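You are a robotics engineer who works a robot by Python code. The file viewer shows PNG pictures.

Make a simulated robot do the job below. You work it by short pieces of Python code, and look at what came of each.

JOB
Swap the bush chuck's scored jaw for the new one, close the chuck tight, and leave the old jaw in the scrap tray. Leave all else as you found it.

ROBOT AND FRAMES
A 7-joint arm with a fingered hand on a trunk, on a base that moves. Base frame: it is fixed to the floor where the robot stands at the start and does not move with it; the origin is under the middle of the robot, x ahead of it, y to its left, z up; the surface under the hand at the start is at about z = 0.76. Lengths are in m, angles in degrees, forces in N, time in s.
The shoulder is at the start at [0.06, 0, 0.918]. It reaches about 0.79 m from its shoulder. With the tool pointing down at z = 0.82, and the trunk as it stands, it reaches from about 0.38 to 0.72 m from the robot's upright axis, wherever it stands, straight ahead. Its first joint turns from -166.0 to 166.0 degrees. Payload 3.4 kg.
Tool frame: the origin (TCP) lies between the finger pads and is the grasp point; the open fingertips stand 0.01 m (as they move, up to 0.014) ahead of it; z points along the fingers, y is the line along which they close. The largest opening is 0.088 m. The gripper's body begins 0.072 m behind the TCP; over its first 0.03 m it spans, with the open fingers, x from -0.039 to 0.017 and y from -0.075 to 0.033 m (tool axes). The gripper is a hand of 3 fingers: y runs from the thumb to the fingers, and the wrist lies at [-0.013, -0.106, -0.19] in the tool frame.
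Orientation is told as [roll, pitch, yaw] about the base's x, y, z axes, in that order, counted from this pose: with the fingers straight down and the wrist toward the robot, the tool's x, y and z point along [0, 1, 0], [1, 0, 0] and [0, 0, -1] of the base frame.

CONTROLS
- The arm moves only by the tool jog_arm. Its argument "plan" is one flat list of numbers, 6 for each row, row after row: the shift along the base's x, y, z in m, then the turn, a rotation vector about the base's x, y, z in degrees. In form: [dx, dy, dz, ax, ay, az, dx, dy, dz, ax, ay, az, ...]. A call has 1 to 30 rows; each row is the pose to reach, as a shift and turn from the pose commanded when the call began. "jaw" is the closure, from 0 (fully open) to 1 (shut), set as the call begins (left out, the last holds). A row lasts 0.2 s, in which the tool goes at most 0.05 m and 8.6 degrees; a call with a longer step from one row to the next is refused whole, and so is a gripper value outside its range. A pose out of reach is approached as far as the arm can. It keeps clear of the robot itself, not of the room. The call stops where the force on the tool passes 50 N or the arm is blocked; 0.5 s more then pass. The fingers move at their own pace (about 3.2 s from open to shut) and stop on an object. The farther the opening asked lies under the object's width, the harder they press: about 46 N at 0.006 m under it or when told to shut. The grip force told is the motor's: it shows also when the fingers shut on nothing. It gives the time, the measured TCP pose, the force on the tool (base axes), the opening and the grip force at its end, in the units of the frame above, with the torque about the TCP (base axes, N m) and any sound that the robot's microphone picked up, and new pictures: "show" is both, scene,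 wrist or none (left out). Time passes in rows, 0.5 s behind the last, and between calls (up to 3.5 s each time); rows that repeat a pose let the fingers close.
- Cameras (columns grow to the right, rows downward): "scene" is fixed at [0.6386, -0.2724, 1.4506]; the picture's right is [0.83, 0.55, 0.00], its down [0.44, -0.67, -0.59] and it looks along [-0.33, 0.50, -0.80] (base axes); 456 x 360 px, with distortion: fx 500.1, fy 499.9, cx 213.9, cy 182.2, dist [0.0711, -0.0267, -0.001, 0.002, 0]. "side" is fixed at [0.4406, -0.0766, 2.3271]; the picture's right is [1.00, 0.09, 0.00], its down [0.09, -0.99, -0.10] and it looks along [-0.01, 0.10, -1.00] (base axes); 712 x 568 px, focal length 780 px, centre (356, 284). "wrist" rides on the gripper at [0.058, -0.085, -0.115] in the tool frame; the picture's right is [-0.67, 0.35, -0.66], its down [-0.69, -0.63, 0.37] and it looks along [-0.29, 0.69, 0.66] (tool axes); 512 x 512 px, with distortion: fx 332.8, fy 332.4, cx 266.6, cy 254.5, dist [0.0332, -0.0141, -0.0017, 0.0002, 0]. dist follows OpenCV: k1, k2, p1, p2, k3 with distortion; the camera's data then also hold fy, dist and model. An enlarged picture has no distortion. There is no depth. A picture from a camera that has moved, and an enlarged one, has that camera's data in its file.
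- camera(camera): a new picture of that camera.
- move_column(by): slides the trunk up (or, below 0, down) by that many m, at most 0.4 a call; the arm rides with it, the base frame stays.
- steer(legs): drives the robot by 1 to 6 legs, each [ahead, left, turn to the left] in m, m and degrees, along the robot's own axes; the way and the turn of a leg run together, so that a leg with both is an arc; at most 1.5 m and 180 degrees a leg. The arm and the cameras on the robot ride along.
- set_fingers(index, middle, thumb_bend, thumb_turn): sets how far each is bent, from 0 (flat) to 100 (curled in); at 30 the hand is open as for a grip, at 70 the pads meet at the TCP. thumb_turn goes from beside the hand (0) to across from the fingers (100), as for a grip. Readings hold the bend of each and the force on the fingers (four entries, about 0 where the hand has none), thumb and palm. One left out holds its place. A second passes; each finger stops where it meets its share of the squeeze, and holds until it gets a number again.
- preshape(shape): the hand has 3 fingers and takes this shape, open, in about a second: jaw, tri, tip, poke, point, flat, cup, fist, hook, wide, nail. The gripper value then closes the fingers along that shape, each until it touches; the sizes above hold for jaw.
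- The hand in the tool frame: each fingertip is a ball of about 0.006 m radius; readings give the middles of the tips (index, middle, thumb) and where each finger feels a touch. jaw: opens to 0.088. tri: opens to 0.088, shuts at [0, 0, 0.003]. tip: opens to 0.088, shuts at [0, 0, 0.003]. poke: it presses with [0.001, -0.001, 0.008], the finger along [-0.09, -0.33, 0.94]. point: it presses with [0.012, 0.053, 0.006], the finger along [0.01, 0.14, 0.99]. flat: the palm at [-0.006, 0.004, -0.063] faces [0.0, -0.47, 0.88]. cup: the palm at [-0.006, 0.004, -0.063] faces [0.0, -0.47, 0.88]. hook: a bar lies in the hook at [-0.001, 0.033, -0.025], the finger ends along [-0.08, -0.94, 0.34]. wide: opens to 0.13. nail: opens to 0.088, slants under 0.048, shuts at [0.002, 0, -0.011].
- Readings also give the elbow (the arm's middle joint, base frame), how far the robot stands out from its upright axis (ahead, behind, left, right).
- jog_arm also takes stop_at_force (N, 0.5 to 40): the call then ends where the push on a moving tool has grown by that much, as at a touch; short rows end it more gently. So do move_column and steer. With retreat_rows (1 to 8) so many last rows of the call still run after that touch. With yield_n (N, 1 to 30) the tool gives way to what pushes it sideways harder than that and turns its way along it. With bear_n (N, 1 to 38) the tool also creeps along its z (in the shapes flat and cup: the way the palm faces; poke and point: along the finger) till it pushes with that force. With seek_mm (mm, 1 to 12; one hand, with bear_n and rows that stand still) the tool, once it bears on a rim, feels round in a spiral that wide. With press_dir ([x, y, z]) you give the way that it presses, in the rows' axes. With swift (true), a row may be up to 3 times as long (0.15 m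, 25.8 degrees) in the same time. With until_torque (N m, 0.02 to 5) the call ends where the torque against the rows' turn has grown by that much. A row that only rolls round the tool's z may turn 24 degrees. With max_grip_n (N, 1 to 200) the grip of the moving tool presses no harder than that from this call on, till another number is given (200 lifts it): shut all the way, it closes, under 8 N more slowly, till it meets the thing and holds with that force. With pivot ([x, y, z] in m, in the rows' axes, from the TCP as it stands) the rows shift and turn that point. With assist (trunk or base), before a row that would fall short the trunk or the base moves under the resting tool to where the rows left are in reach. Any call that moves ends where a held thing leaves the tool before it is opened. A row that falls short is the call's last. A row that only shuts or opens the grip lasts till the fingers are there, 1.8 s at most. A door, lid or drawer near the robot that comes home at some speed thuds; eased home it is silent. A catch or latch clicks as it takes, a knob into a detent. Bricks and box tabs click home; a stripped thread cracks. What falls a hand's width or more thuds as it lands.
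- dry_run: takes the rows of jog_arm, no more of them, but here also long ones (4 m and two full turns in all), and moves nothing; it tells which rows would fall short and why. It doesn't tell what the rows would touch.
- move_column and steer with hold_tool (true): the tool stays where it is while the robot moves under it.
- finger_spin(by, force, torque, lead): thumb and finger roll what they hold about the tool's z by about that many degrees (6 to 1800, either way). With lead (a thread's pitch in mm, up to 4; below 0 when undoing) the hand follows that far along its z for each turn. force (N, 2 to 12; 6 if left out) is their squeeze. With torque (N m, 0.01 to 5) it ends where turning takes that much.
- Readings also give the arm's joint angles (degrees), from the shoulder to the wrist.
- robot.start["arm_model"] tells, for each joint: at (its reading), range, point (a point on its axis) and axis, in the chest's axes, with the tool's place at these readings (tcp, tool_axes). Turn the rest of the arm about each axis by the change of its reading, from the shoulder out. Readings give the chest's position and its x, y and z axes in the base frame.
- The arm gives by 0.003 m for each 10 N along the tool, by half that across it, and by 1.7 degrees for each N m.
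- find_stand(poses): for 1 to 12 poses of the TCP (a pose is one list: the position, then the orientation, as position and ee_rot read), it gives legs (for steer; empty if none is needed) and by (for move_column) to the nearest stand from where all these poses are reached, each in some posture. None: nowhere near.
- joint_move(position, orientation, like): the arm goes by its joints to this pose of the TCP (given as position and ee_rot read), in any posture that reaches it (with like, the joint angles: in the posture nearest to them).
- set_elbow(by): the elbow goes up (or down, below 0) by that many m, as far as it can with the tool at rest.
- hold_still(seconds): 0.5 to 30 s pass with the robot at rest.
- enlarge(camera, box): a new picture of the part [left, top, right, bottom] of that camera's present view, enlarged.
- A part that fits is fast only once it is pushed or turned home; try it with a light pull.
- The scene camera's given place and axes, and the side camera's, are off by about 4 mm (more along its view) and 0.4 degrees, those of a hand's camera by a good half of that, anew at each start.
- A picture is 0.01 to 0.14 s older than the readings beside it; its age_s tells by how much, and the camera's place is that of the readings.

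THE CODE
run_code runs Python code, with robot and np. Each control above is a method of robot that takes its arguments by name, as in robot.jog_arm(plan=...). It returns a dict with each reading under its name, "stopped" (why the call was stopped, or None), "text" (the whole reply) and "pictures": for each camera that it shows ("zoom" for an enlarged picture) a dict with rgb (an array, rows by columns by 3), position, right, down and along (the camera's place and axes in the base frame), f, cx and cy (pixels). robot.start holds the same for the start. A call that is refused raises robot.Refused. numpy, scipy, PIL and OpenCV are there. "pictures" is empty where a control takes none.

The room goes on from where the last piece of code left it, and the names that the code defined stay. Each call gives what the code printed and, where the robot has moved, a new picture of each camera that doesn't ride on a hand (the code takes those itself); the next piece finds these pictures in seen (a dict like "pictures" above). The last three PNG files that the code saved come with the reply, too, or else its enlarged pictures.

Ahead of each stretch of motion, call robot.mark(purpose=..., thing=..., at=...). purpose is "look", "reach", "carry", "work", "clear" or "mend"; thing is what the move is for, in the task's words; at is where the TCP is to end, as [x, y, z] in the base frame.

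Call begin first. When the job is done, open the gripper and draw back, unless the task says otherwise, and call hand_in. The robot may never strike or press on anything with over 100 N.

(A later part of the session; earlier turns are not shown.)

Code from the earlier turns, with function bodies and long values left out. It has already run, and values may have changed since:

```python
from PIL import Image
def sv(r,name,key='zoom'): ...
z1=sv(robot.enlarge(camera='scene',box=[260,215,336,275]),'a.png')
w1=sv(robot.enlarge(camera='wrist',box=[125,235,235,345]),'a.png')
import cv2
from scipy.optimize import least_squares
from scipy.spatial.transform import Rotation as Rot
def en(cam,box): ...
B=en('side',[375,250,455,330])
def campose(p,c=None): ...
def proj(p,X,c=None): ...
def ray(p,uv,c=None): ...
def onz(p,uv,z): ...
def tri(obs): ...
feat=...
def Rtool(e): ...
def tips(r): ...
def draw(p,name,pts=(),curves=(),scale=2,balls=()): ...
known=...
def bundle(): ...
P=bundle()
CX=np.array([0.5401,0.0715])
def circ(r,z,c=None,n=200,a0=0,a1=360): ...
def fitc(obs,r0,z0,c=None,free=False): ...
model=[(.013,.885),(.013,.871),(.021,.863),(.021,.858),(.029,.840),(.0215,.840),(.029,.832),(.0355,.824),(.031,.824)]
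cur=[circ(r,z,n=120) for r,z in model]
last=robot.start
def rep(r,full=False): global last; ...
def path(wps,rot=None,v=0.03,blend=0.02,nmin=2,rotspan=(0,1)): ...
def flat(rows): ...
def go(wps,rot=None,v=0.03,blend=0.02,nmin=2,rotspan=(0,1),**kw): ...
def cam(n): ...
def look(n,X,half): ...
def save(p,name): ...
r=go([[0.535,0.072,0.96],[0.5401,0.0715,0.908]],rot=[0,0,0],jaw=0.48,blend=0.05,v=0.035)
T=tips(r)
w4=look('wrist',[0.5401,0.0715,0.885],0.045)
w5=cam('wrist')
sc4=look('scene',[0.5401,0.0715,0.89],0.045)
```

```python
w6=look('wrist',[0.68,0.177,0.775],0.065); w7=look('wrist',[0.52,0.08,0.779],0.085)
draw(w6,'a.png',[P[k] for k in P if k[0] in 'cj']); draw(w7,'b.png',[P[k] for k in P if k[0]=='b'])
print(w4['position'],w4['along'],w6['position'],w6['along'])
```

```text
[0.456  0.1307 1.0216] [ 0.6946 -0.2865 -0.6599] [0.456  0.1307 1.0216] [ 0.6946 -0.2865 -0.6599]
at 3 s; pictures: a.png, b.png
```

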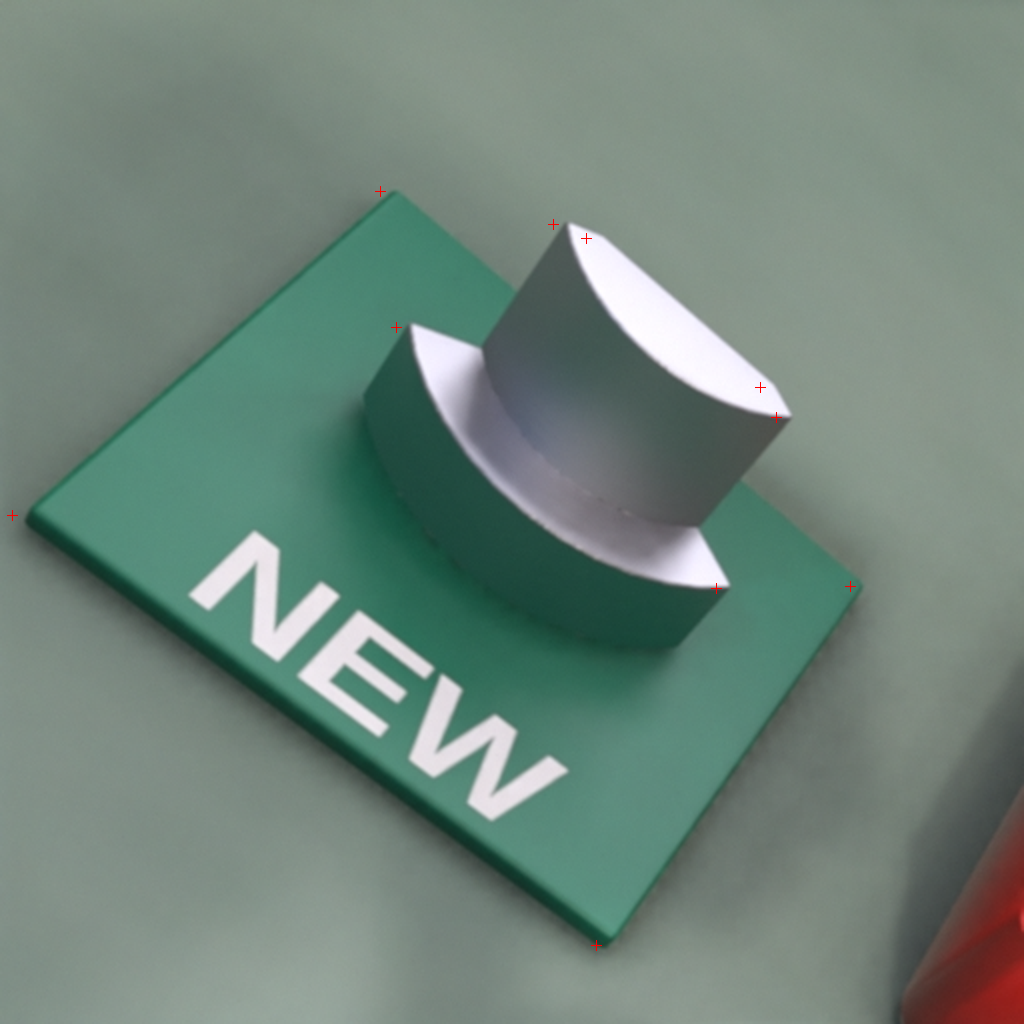

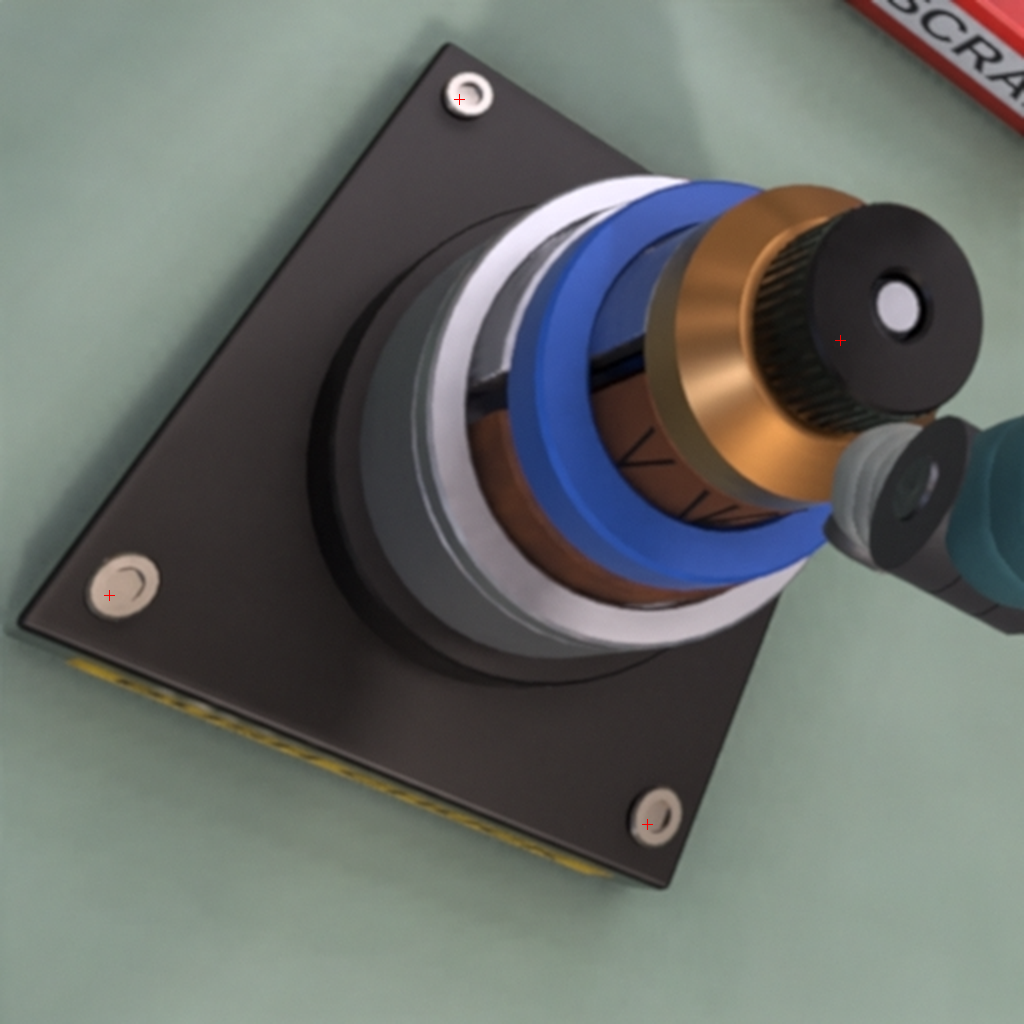

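```python
h=lambda u,v:((u+.5)/2-.5,(v+.5)/2-.5)
for k,p,uv in [('stud',w4,(529,506)),('b++',w7,(469,94)),('b-+',w7,(124,586)),('b--',w7,(657,816)),('c++',w6,(395,189)),('c+-',w6,(864,583)),('c--',w6,(609,941)),('c-+',w6,(27,512)),('jsh+',w6,(411,324)),('jsh-',w6,(730,586)),('jtop+',w6,(568,222)),('jtop-',w6,(791,416)),('jin+',w6,(602,235)),('jin-',w6,(774,384))]:
    feat[k].append((p,h(*uv)))
known+=[(sc4,h(271,193),T[2],3),(sc4,h(484,143),T[1],3),(w4,h(788,213),T[0],3)]
P=bundle()
print(np.mean([P[k] for k in P if k[0]=='b'],0))
```

```text
scene [-4.7531  0.3273 -0.6936] [-0.1129 -0.1944 -0.1076]
side [-0.8627 -1.3156 -2.0046] [-0.0304  0.103  -0.1079]
wrist [-0.8268 -1.2254 -3.1755] [0.3045 0.5443 0.2627]
stud [0.5416 0.0711 0.885 ] [0.4 0.4 0.6] [0.2, 0.2, 0.1, 0.1]
b++ [0.581  0.1225 0.7796] [0.6 0.5 0.8] [0.3, 0.1, 0.1, 0.3]
b-- [0.5027 0.0187 0.7796] [0.5 0.5 0.8] [0.3, 0.2, 0.2, 0.3]
b-+ [0.4898 0.1098 0.7796] [0.5 0.5 0.8] [0.2, 0.2, 0.4]
b+- [0.5936 0.0317 0.7797] [0.6 0.6 0.8] [0.1, 0.1]
c++ [0.7176 0.2208 0.7648] [0.9 0.6 1. ] [0.1, 0.3, 0.3, 0.2]
c+- [0.7286 0.1424 0.7649] [0.9 0.5 1. ] [0.2, 0.1, 0.3, 0.4]
c-- [0.6497 0.1314 0.7648] [0.7 0.4 1. ] [0.3, 0.3, 0.5, 0.1]
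c-+ [0.6387 0.2096 0.7647] [0.8 0.5 1. ] [0.1, 0.1, 0.1]
jsh+ [0.6861 0.2006 0.7813] [0.8 0.5 1. ] [0.0, 0.0, 0.1, 0.1]
jsh- [0.6929 0.1529 0.7814] [0.8 0.5 1. ] [0.1, 0.1, 0.1, 0.1]
jtop+ [0.6918 0.1939 0.807 ] [0.8 0.5 0.9] [0.1, 0.0, 0.1, 0.0]
jtop- [0.6963 0.1614 0.8071] [0.8 0.5 0.9] [0.3, 0.2, 0.2, 0.2]
jin+ [0.6943 0.1907 0.8071] [0.8 0.5 0.9] [0.1, 0.3, 0.4, 0.1]
jin- [0.698  0.1654 0.8072] [0.8 0.5 0.9] [0.1, 0.1, 0.1, 0.1]
[0.5418 0.0707 0.7796]
at 3 s; pictures: none, as the robot has not moved
```

```python
CX=np.array([0.5417,0.0709])
r=go([[CX[0],CX[1],0.8818]],rot=[0,0,0],jaw=0.6,v=0.012)
r=rep(robot.jog_arm(plan=[0]*6,jaw=1.0,max_grip_n=10),True)
T=tips(r)
w8=look('wrist',[*CX,0.88],0.04); sc5=look('scene',[*CX,0.88],0.045)
draw(w8,'a.png',T,balls=T); draw(sc5,'b.png',T,balls=T)
```

```text
t 4.4 pos [0.5419, 0.0716, 0.8827] rot [0.3, 0.2, -0.1] F [-0.9, 0.4, -0.2] T [-0.02, 0.05, -0.01] w 0.0353 gf 0.0 ff [0.0, 0.0, 0.1, 0.0, 0.0, 0.0] stop None
    {"joints allow a turn about the tool's z of": [110.0, -120.0]}
t: 6.1
position: [0.5416, 0.0713, 0.8823]
ee_rot: [0.3, 0.2, -0.1]
contact_force: [-0.1, 0.1, 0.4]
mean force: [-0.11, -0.23, 0.02]
wrist_torque: [0.0, -0.02, -0.02]
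grip_width: 0.0217
finger_force: 10.2
shape: tip
bend: [61.0, 97.0, 60.0, 100.0]
finger forces: [8.8, 0.1, 0.0, 0.1, 9.4, 0.1]
fingertips: [[0.0003, 0.0154, 0.003], [-0.008, -0.0025, -0.0456], [0.0, -0.0176, 0.0031]]
touch: [[0.0009, 0.0121, 0.0027], -, [-0.0003, -0.0134, 0.0016]]
joint angles: [-0.6, 11.1, 8.8, 103.1, -13.2, 30.0, 18.1]
elbow: [0.144, 0.0073, 1.1677]
joints allow a turn about the tool's z of: [110.0, -120.0]
trunk travel left (down, up): [-0.391, 0.199]
robot x, y, heading: [-0.0037, 0.0031, 0.1]
stands out: [0.579, 0.245, 0.237, 0.236]
chest position: [0.0002, -0.0009, 0.9177]
chest axes: [[1.0, 0.0, 0.0003], [0.0, 1.0, -0.0006], [-0.0003, 0.0006, 1.0]]
at 6 s; pictures: scene, side, a.png, b.png
```

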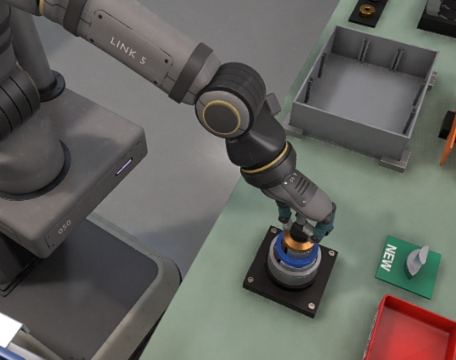

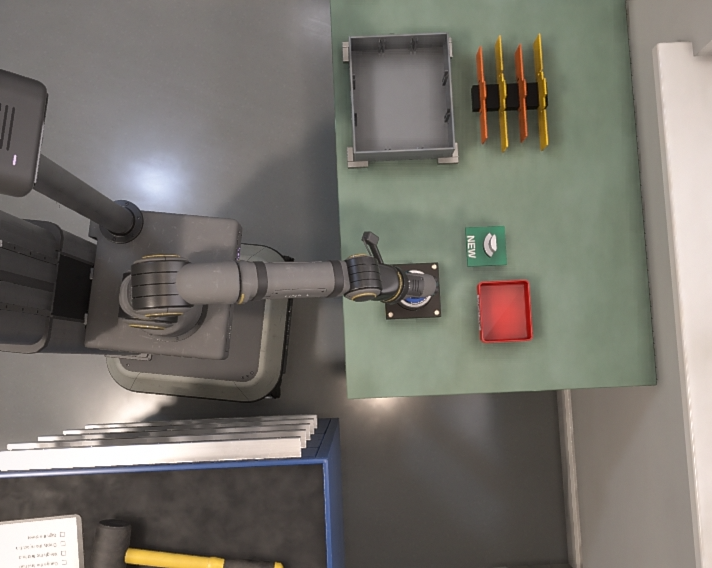

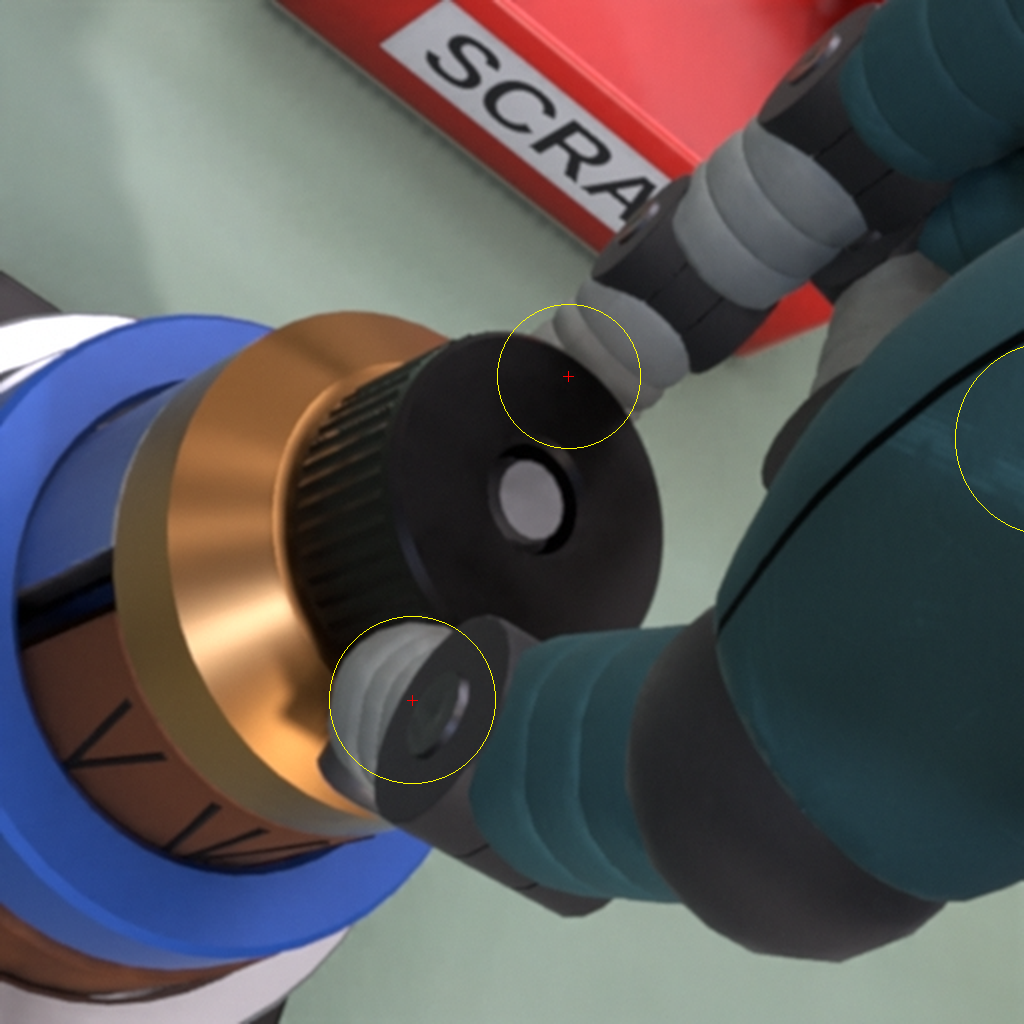

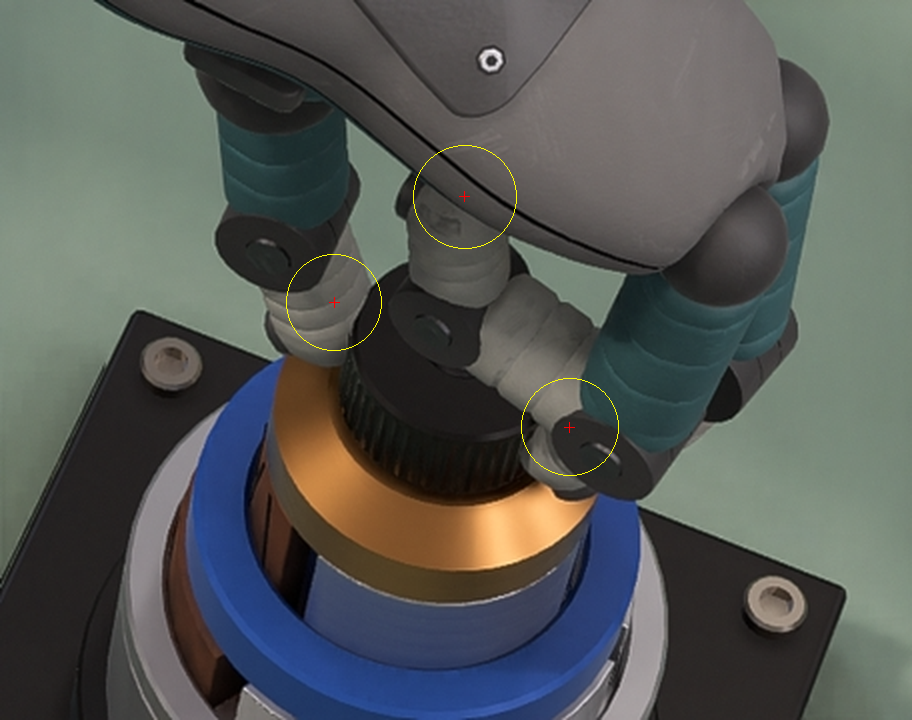

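```python
robot.mark(purpose='work',thing="undo the chuck's knurled nut",at=[CX[0],CX[1],0.896])
r=rep(robot.finger_spin(by=-360,force=10,lead=-1.5),True)
T=tips(r)
w9=look('wrist',[*CX,0.88],0.04); sc6=look('scene',[*CX,0.88],0.045)
cur=[circ(r_,z,n=120) for r_,z in model]
draw(w9,'a.png',T,cur[:4],balls=T); draw(sc6,'b.png',T,cur[:4],balls=T)
```

```text
t: 36.8
position: [0.5417, 0.0717, 0.8849]
ee_rot: [0.4, 0.1, 0.5]
contact_force: [0.5, -0.6, 0.4]
mean force: [-0.39, 0.22, -0.22]
wrist_torque: [-0.01, 0.0, 0.0]
grip_width: 0.0281
finger_force: 0.0
shape: tip
bend: [54.0, 94.0, 57.0, 100.0]
finger forces: [0.0, 0.1, 0.0, 0.0, 0.0, 0.0]
fingertips: [[0.0, 0.0216, 0.0042], [-0.0069, -0.0026, -0.0411], [0.0001, -0.0217, 0.003]]
joint angles: [-4.1, 10.8, 5.1, 102.9, -11.3, 30.1, 16.3]
elbow: [0.142, 0.0102, 1.1683]
trunk travel left (down, up): [-0.391, 0.199]
robot x, y, heading: [-0.0037, 0.0031, 0.1]
stands out: [0.582, 0.245, 0.237, 0.237]
chest position: [0.0003, -0.0008, 0.9177]
chest axes: [[1.0, 0.0, 0.0003], [0.0, 1.0, -0.0006], [-0.0003, 0.0006, 1.0]]
fingers rolled: -360.0
strokes: 4
at 37 s; pictures: scene, side, a.png, b.png
```

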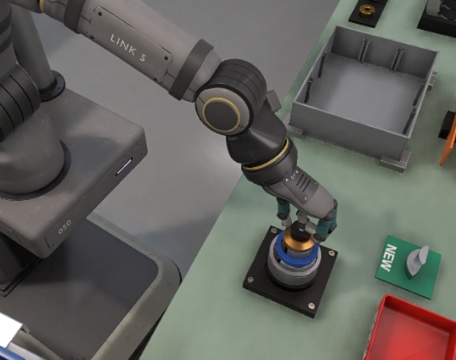

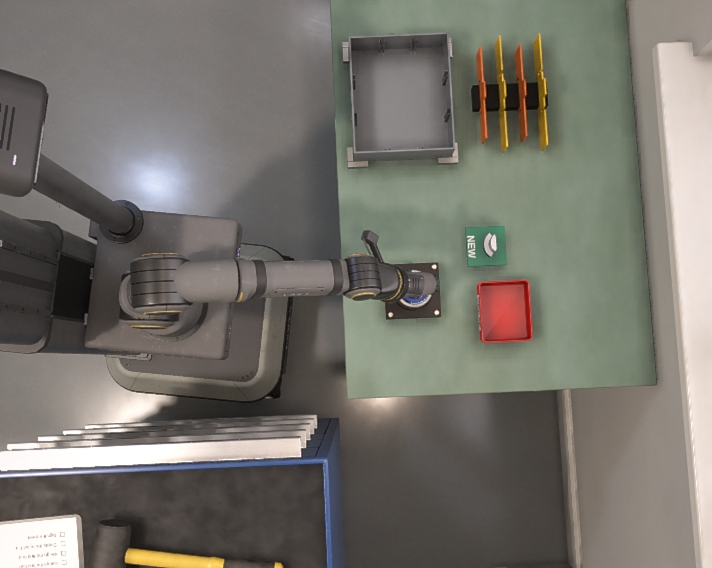

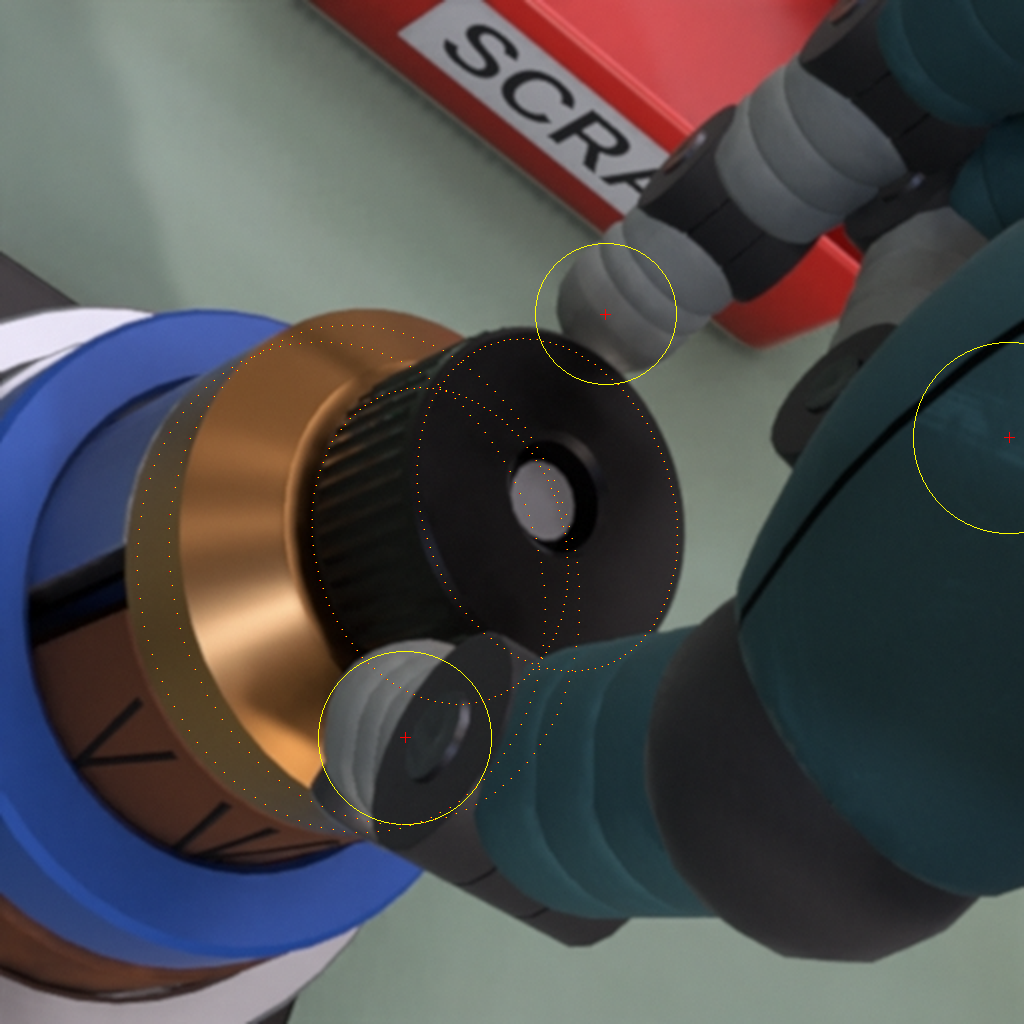

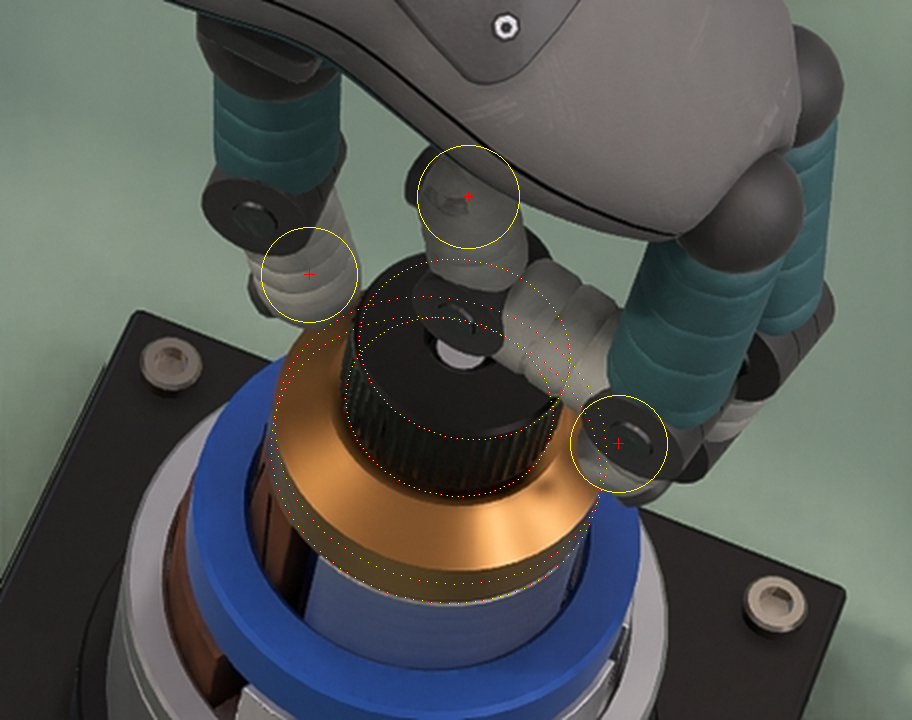

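```python
def crop(p,box,s=6,g=0.55):
    a=(255*(p['rgb'][box[1]:box[3],box[0]:box[2]]/255.)**g).astype('uint8'); return cv2.resize(a,None,fx=s,fy=s,interpolation=cv2.INTER_CUBIC)
Image.fromarray(np.hstack([crop(sc5,[160,170,250,310]),crop(sc6,[160,170,250,310])])).save('a.png')
Image.fromarray(np.hstack([crop(w8,[130,150,350,330],3),crop(w9,[135,150,355,330],3)])).save('b.png')
print(proj(sc6,[*CX,.886])-proj(sc6,[*CX,.885]),proj(w9,[*CX,.886])-proj(w9,[*CX,.885]))
```

```text
[ 0.5615 -2.0896] [ 4.0864 -1.568 ]
at 37 s; pictures: a.png, b.png
```

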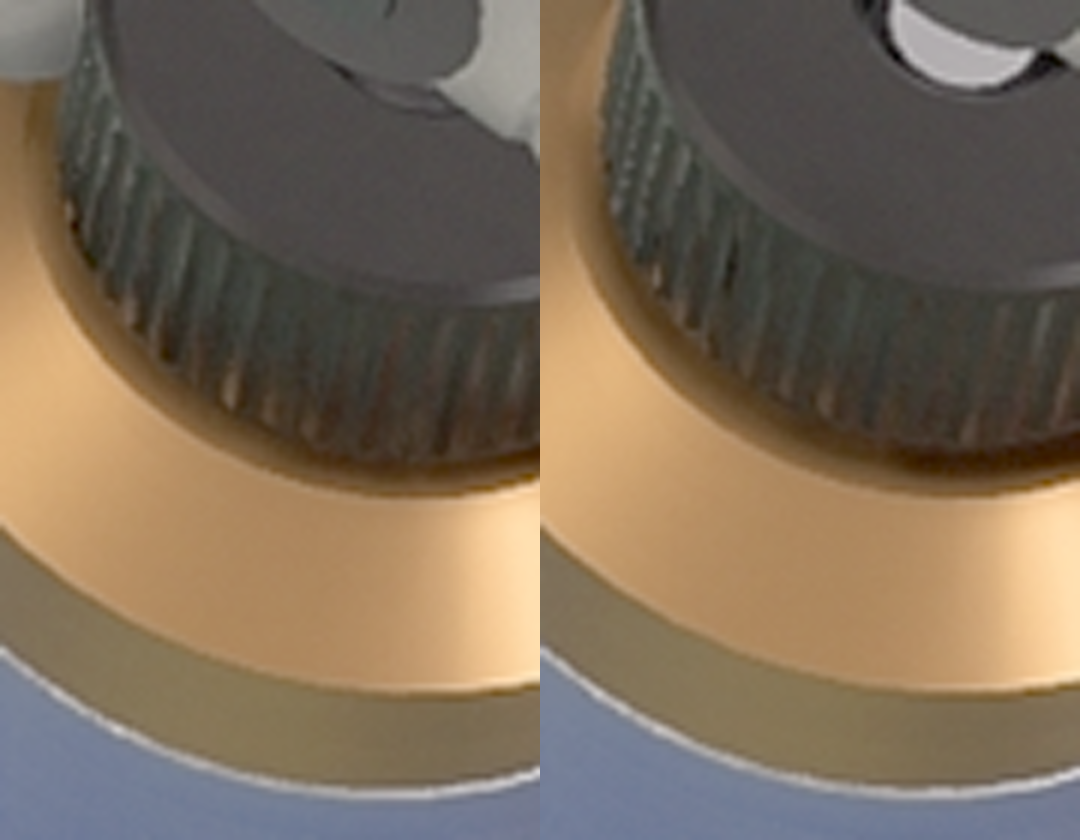

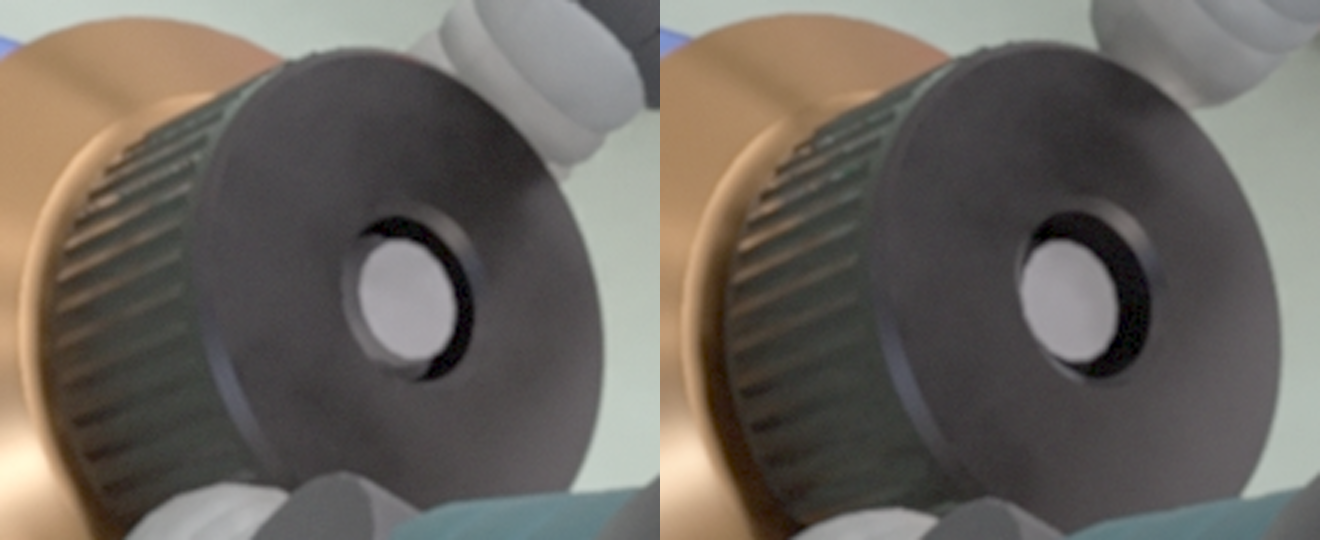

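```python
r=rep(robot.finger_spin(by=-1800,force=8,lead=-1.3),True)
T=tips(r)
w10=look('wrist',[*CX,0.885],0.04); sc7=look('scene',[*CX,0.88],0.045)
draw(w10,'a.png',T,cur[:4],balls=T); draw(sc7,'b.png',T,cur[:4],balls=T)
```

```text
t: 106.2
position: [0.539, 0.0724, 0.8903]
ee_rot: [-0.7, -0.4, 100.0]
contact_force: [-0.8, 0.4, 0.4]
mean force: [0.55, 0.2, -0.35]
wrist_torque: [-0.02, 0.02, 0.03]
grip_width: 0.0272
finger_force: 0.0
shape: tip
bend: [57.0, 95.0, 58.0, 100.0]
finger forces: [0.0, 0.0, 0.0, 0.1, 0.0, 0.1]
fingertips: [[-0.0003, 0.0203, 0.0036], [-0.007, -0.0033, -0.0423], [-0.0013, -0.0203, 0.0036]]
joint angles: [16.8, 42.9, 24.6, 57.9, 20.7, 86.9, -99.8]
elbow: [0.2547, -0.0456, 1.0883]
trunk travel left (down, up): [-0.391, 0.199]
robot x, y, heading: [-0.0037, 0.0031, 0.1]
stands out: [0.607, 0.245, 0.237, 0.237]
chest position: [-0.0003, 0.0001, 0.9186]
chest axes: [[1.0, 0.0, 0.0], [0.0, 1.0, -0.0005], [0.0, 0.0005, 1.0]]
fingers rolled: -1000.0
strokes: 7
at 106 s; pictures: scene, side, a.png, b.png
```

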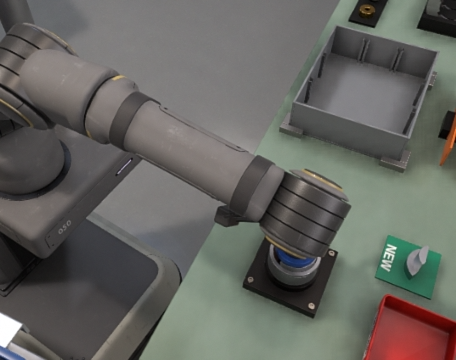

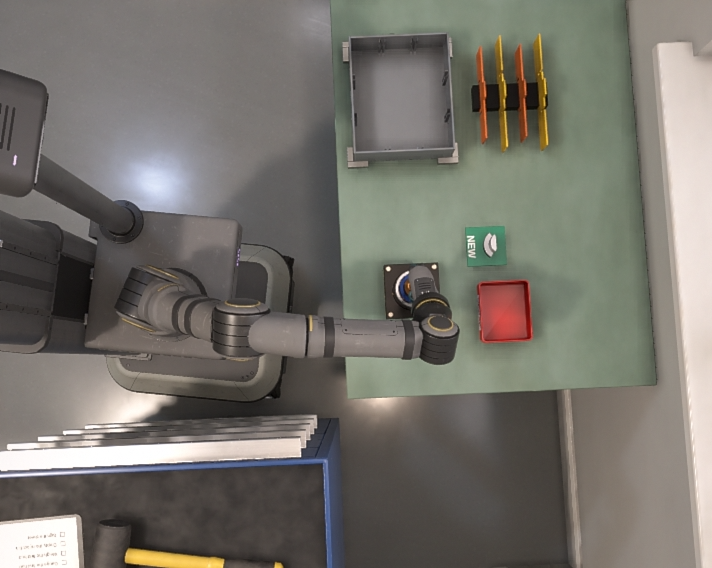

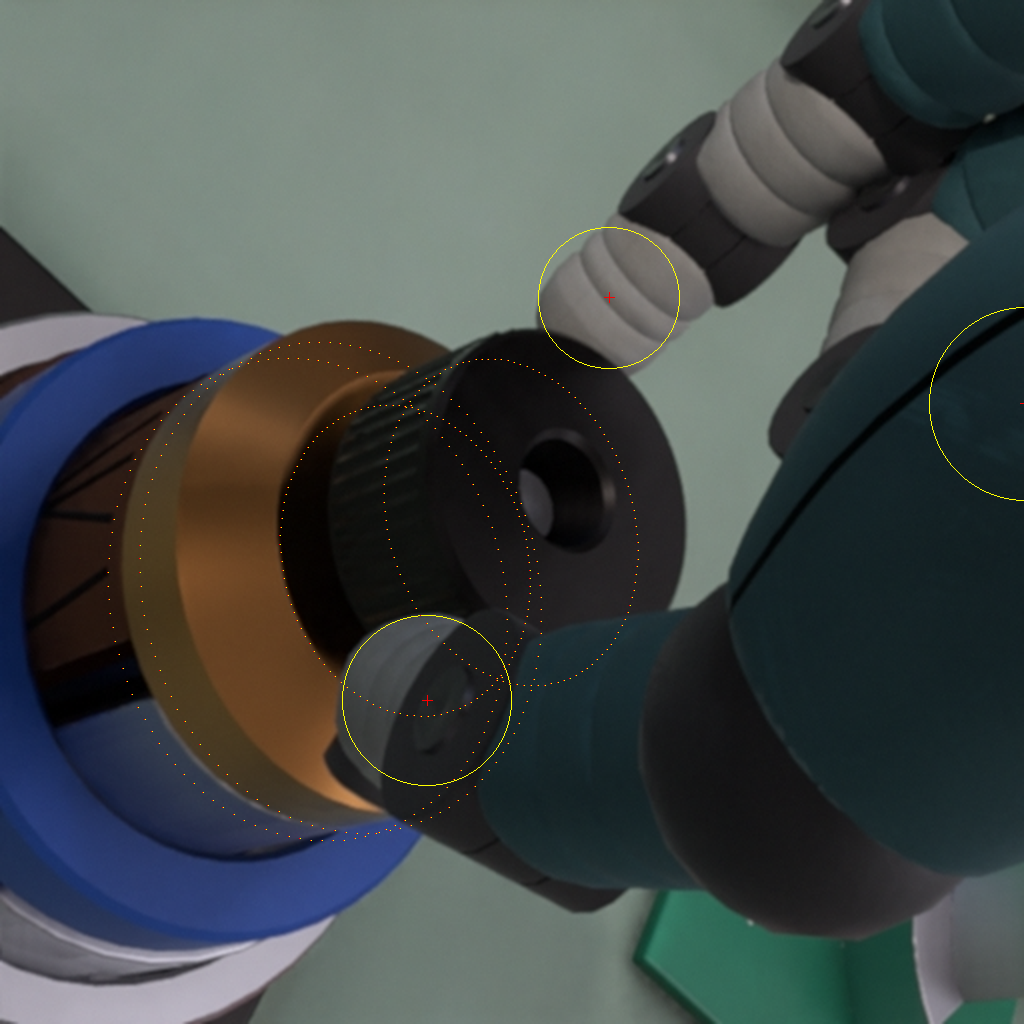

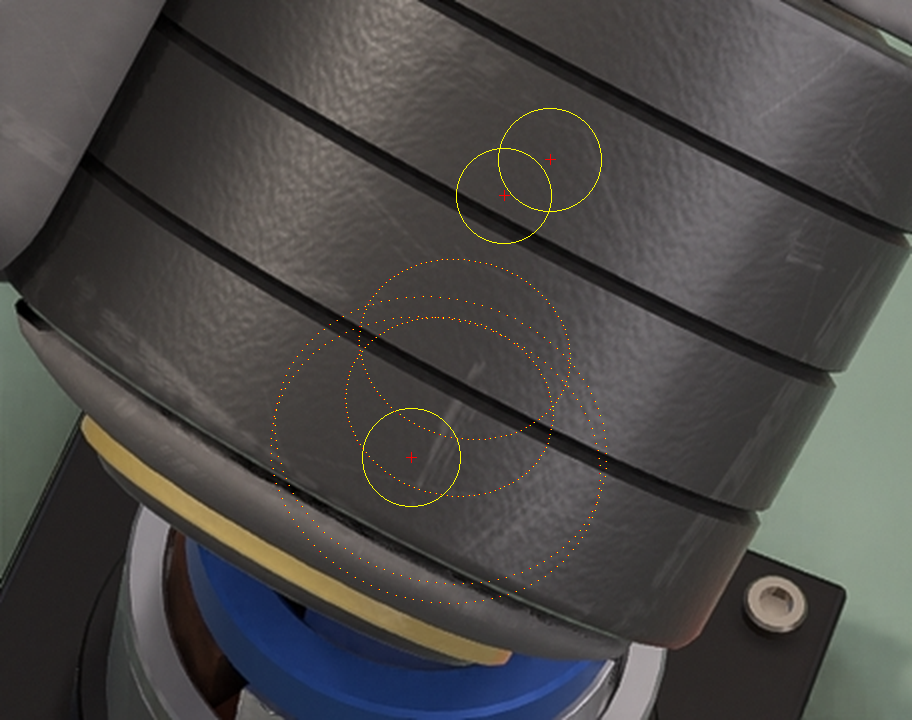

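```python
from scipy.ndimage import map_coordinates, gaussian_filter
from scipy.optimize import minimize
def totool(X,r=None):
    r=last if r is None else r
    return (np.asarray(X)-np.array(r['position']))@Rtool(r['ee_rot'])
def fit3(p,sets,x0):
    # sets: (radius,dz,[uv...]); horizontal circles on one axis
    def res(x): return [np.linalg.norm(onz(p,uv,x[2]+dz)[:2]-x[:2])-rr for rr,dz,l in sets for uv in l]
    s=least_squares(res,x0,x_scale=.001); return s.x,(s.fun*1000).round(1)
HH=lambda l:[h(*uv) for uv in l]
for p,uv,z in ((w8,(533,500),.885),(w9,(553,493),.8864),(w10,(566,490),.8905),(w10,(566,490),.8895)):
    X=onz(p,h(*uv),z); print(X)
x,e=fit3(w10,[(.013,0,HH([(686,525),(660,415),(600,352),(540,329),(470,348),(432,410),(428,500),(450,575),(672,595)]))],[*CX,.89]); print(x,e,totool(x))
x,e=fit3(w8,[(.013,0,HH([(663,540),(636,420),(570,352),(505,333),(430,356),(392,420),(388,510),(415,595),(645,620)]))],[*CX,.885]); print(x,e)
save(cam('wrist'),'a.png')
```

```text
[0.5405 0.0725 0.885 ]
[0.5412 0.0719 0.8864]
[0.5414 0.0719 0.8905]
[0.5419 0.0728 0.8895]
[0.5399 0.0687 0.8938] [-0.   0.5 -0.1 -0.2 -0.  -0.  -0.1  0.2 -0.3] [-0.0002 -0.0038 -0.0035]
[0.5349 0.0763 0.8922] [-0.2  0.5  0.1 -0.3 -0.1 -0.1 -0.   0.3 -0.2]
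at 106 s; pictures: a.png
```

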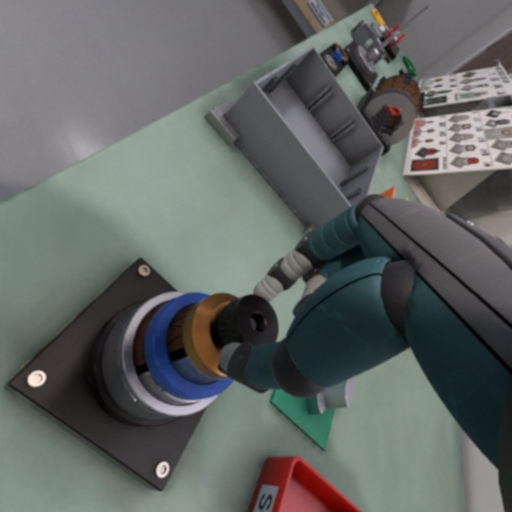

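```python
def turn_to(pos,yaw,step=12,**kw):
    p0=np.array(last['position']); e0=np.array(last['ee_rot']); e1=np.array([0,0,yaw]); n=int(min(30,max(2,np.ceil(abs(yaw-e0[2])/step)+2)))
    w=np.ones(n); w[0]=w[-1]=0.35; w[1]=min(w[1],0.75); w[-2]=min(w[-2],0.75); s=np.cumsum(w)/w.sum()
    rows=[list((np.array(pos)-p0)*q)+list(Rot.from_matrix(Rtool(e0+(e1-e0)*q)@Rtool(e0).T).as_rotvec(degrees=True)) for q in s]
    return rep(robot.jog_arm(plan=flat(rows),**kw))
r=turn_to([0.5412,0.0716,0.8868],-50,step=8,jaw=0.6)
w11=look('wrist',[*CX,0.885],0.04)
T=tips(r); draw(w11,'a.png',T,cur[:4],balls=T)
sc7=look('scene',[*CX,0.88],0.045); draw(sc7,'b.png',T,cur[:4]+[circ(.013,.8905)],balls=T)
print(r['text'])
```

```text
t 111.9 pos [0.5406, 0.0698, 0.8865] rot [0.0, -0.2, -49.8] F [0.1, 0.0, 0.0] T [0.02, 0.01, 0.03] w 0.0346 gf 0.0 ff [0.0, 0.0, 0.0, 0.0, 0.0, 0.1] stop None
    {"joints allow a turn about the tool's z of": [60.0, -170.0]}
t: 111.9
position: [0.5406, 0.0698, 0.8865]
ee_rot: [0.0, -0.2, -49.8]
contact_force: [0.1, 0.0, 0.0]
wrist_torque: [0.02, 0.01, 0.03]
grip_width: 0.0346
finger_force: 0.0
shape: tip
bend: [53.0, 93.0, 55.0, 100.0]
finger forces: [0.0, 0.0, 0.0, 0.0, 0.0, 0.1]
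fingertips: [[0.0001, 0.0247, 0.0026], [-0.0068, -0.0032, -0.0404], [0.0004, -0.0243, 0.0034]]
joint angles: [-27.7, 20.9, -10.1, 89.5, -35.9, 60.3, 84.2]
elbow: [0.1761, 0.0542, 1.1505]
joints allow a turn about the tool's z of: [60.0, -170.0]
trunk travel left (down, up): [-0.391, 0.199]
robot x, y, heading: [-0.0037, 0.0031, 0.1]
stands out: [0.576, 0.245, 0.237, 0.237]
chest position: [-0.0005, 0.0004, 0.9186]
chest axes: [[1.0, 0.0, 0.0002], [0.0, 1.0, -0.0008], [-0.0002, 0.0008, 1.0]]
at 112 s; pictures: scene, side, a.png, b.png
```

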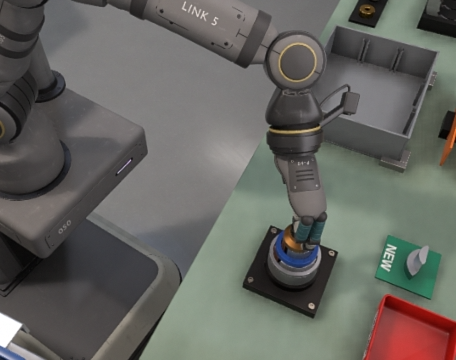

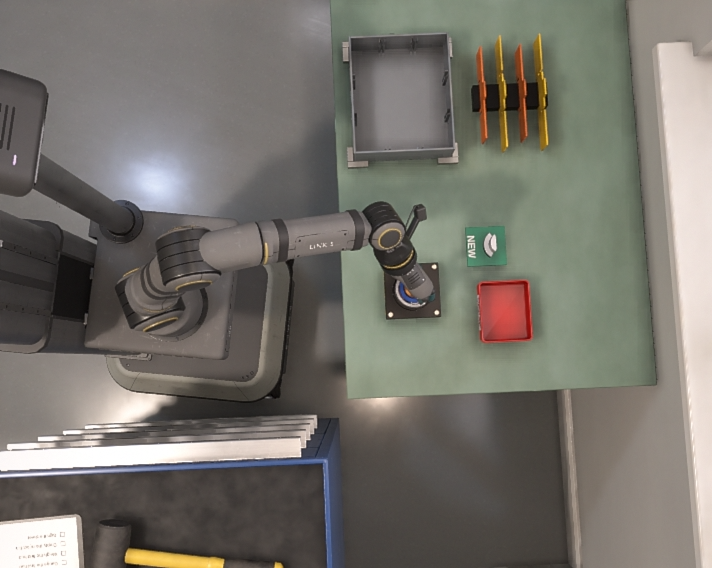

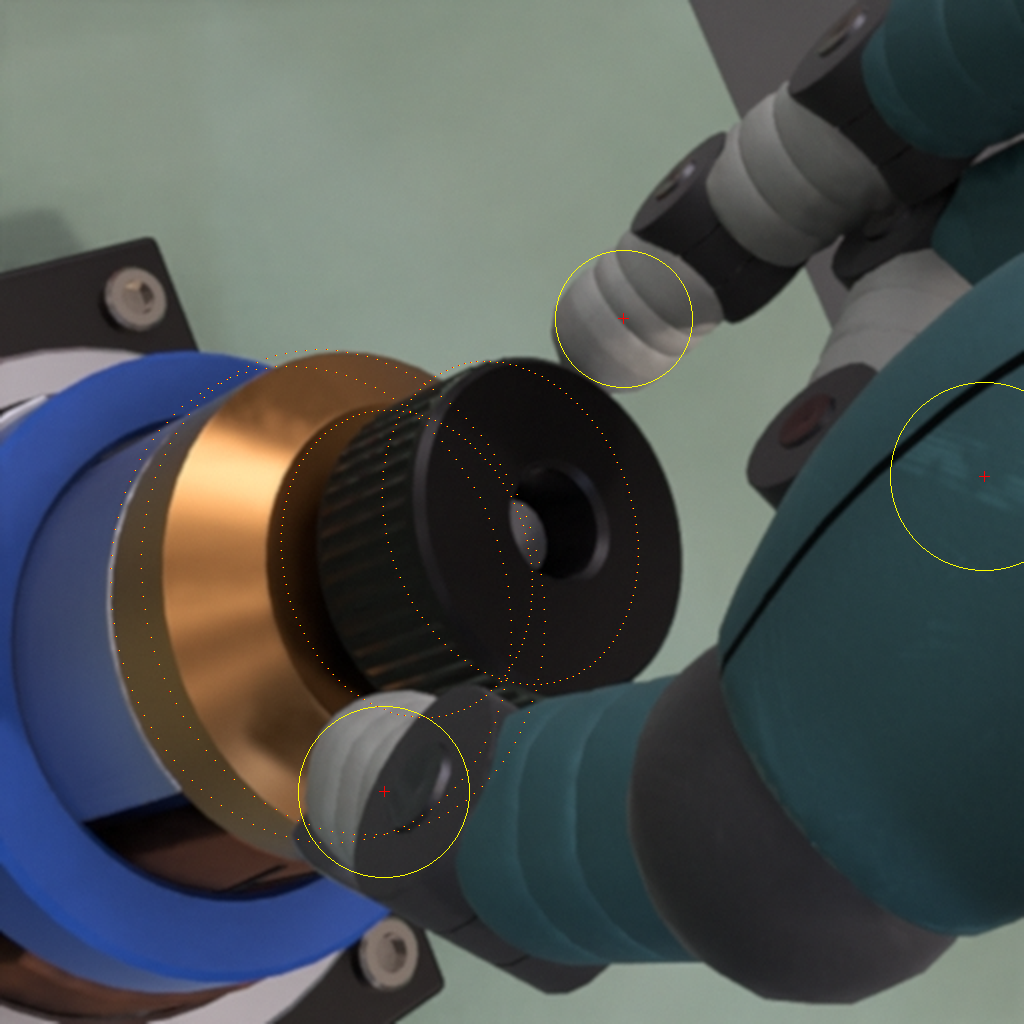

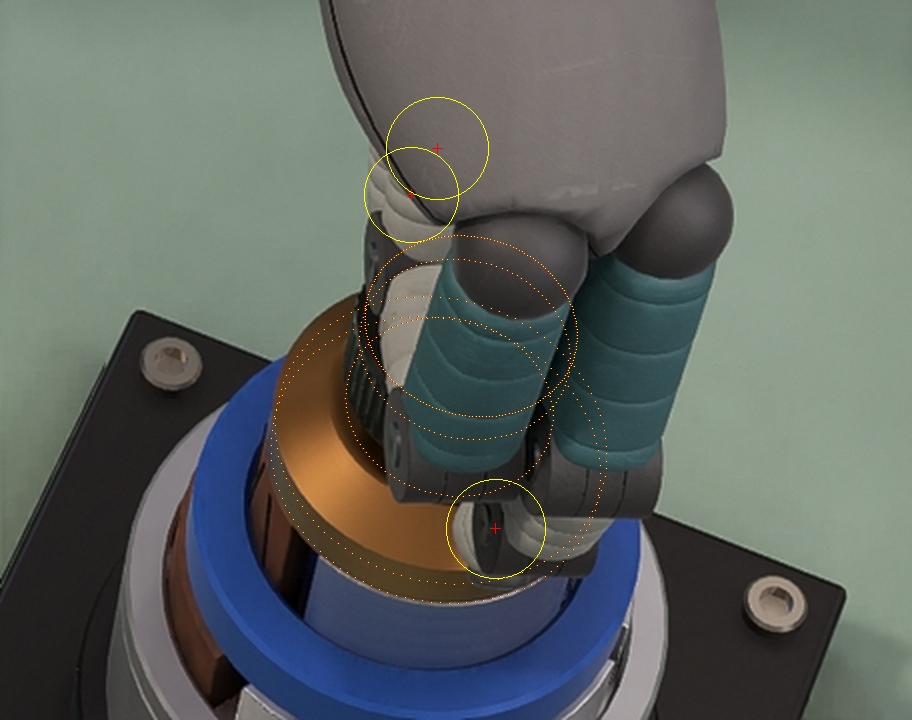

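```python
w11b=cam('wrist')
r=rep(robot.finger_spin(by=-1050,force=7,lead=-1.1),True)
T=tips(r)
w12=look('wrist',[*CX,0.888],0.04); sc8=look('scene',[*CX,0.885],0.045)
draw(w12,'a.png',T,cur[:4],balls=T); draw(sc8,'b.png',T,cur[:4],balls=T)
```

```text
t: 134.2
position: [0.5425, 0.0728, 0.894]
ee_rot: [-0.4, -1.0, 100.3]
contact_force: [-0.2, 0.2, -0.6]
wrist_torque: [0.04, 0.01, 0.03]
grip_width: 0.0246
finger_force: 6.7
shape: tip
bend: [61.0, 100.0, 58.0, 100.0]
finger forces: [6.4, 0.0, 0.0, 0.0, 6.4, 0.1]
fingertips: [[0.0008, 0.0149, 0.0027], [-0.0067, -0.0021, -0.05], [-0.0005, -0.0177, 0.0021]]
touch: [[0.0019, 0.0121, 0.0035], -, [0.0009, -0.0133, 0.0021]]
joint angles: [16.4, 44.1, 24.8, 55.0, 20.7, 88.9, -99.1]
elbow: [0.26, -0.0422, 1.0838]
trunk travel left (down, up): [-0.391, 0.199]
robot x, y, heading: [-0.0037, 0.0031, 0.1]
stands out: [0.611, 0.245, 0.237, 0.237]
chest position: [-0.0002, 0.0001, 0.9186]
chest axes: [[1.0, 0.0, -0.0001], [0.0, 1.0, -0.0005], [0.0001, 0.0005, 1.0]]
fingers rolled: -330.0
strokes: 3
stopped: it has come off its thread and is still held
at 134 s; pictures: scene, side, a.png, b.png
```

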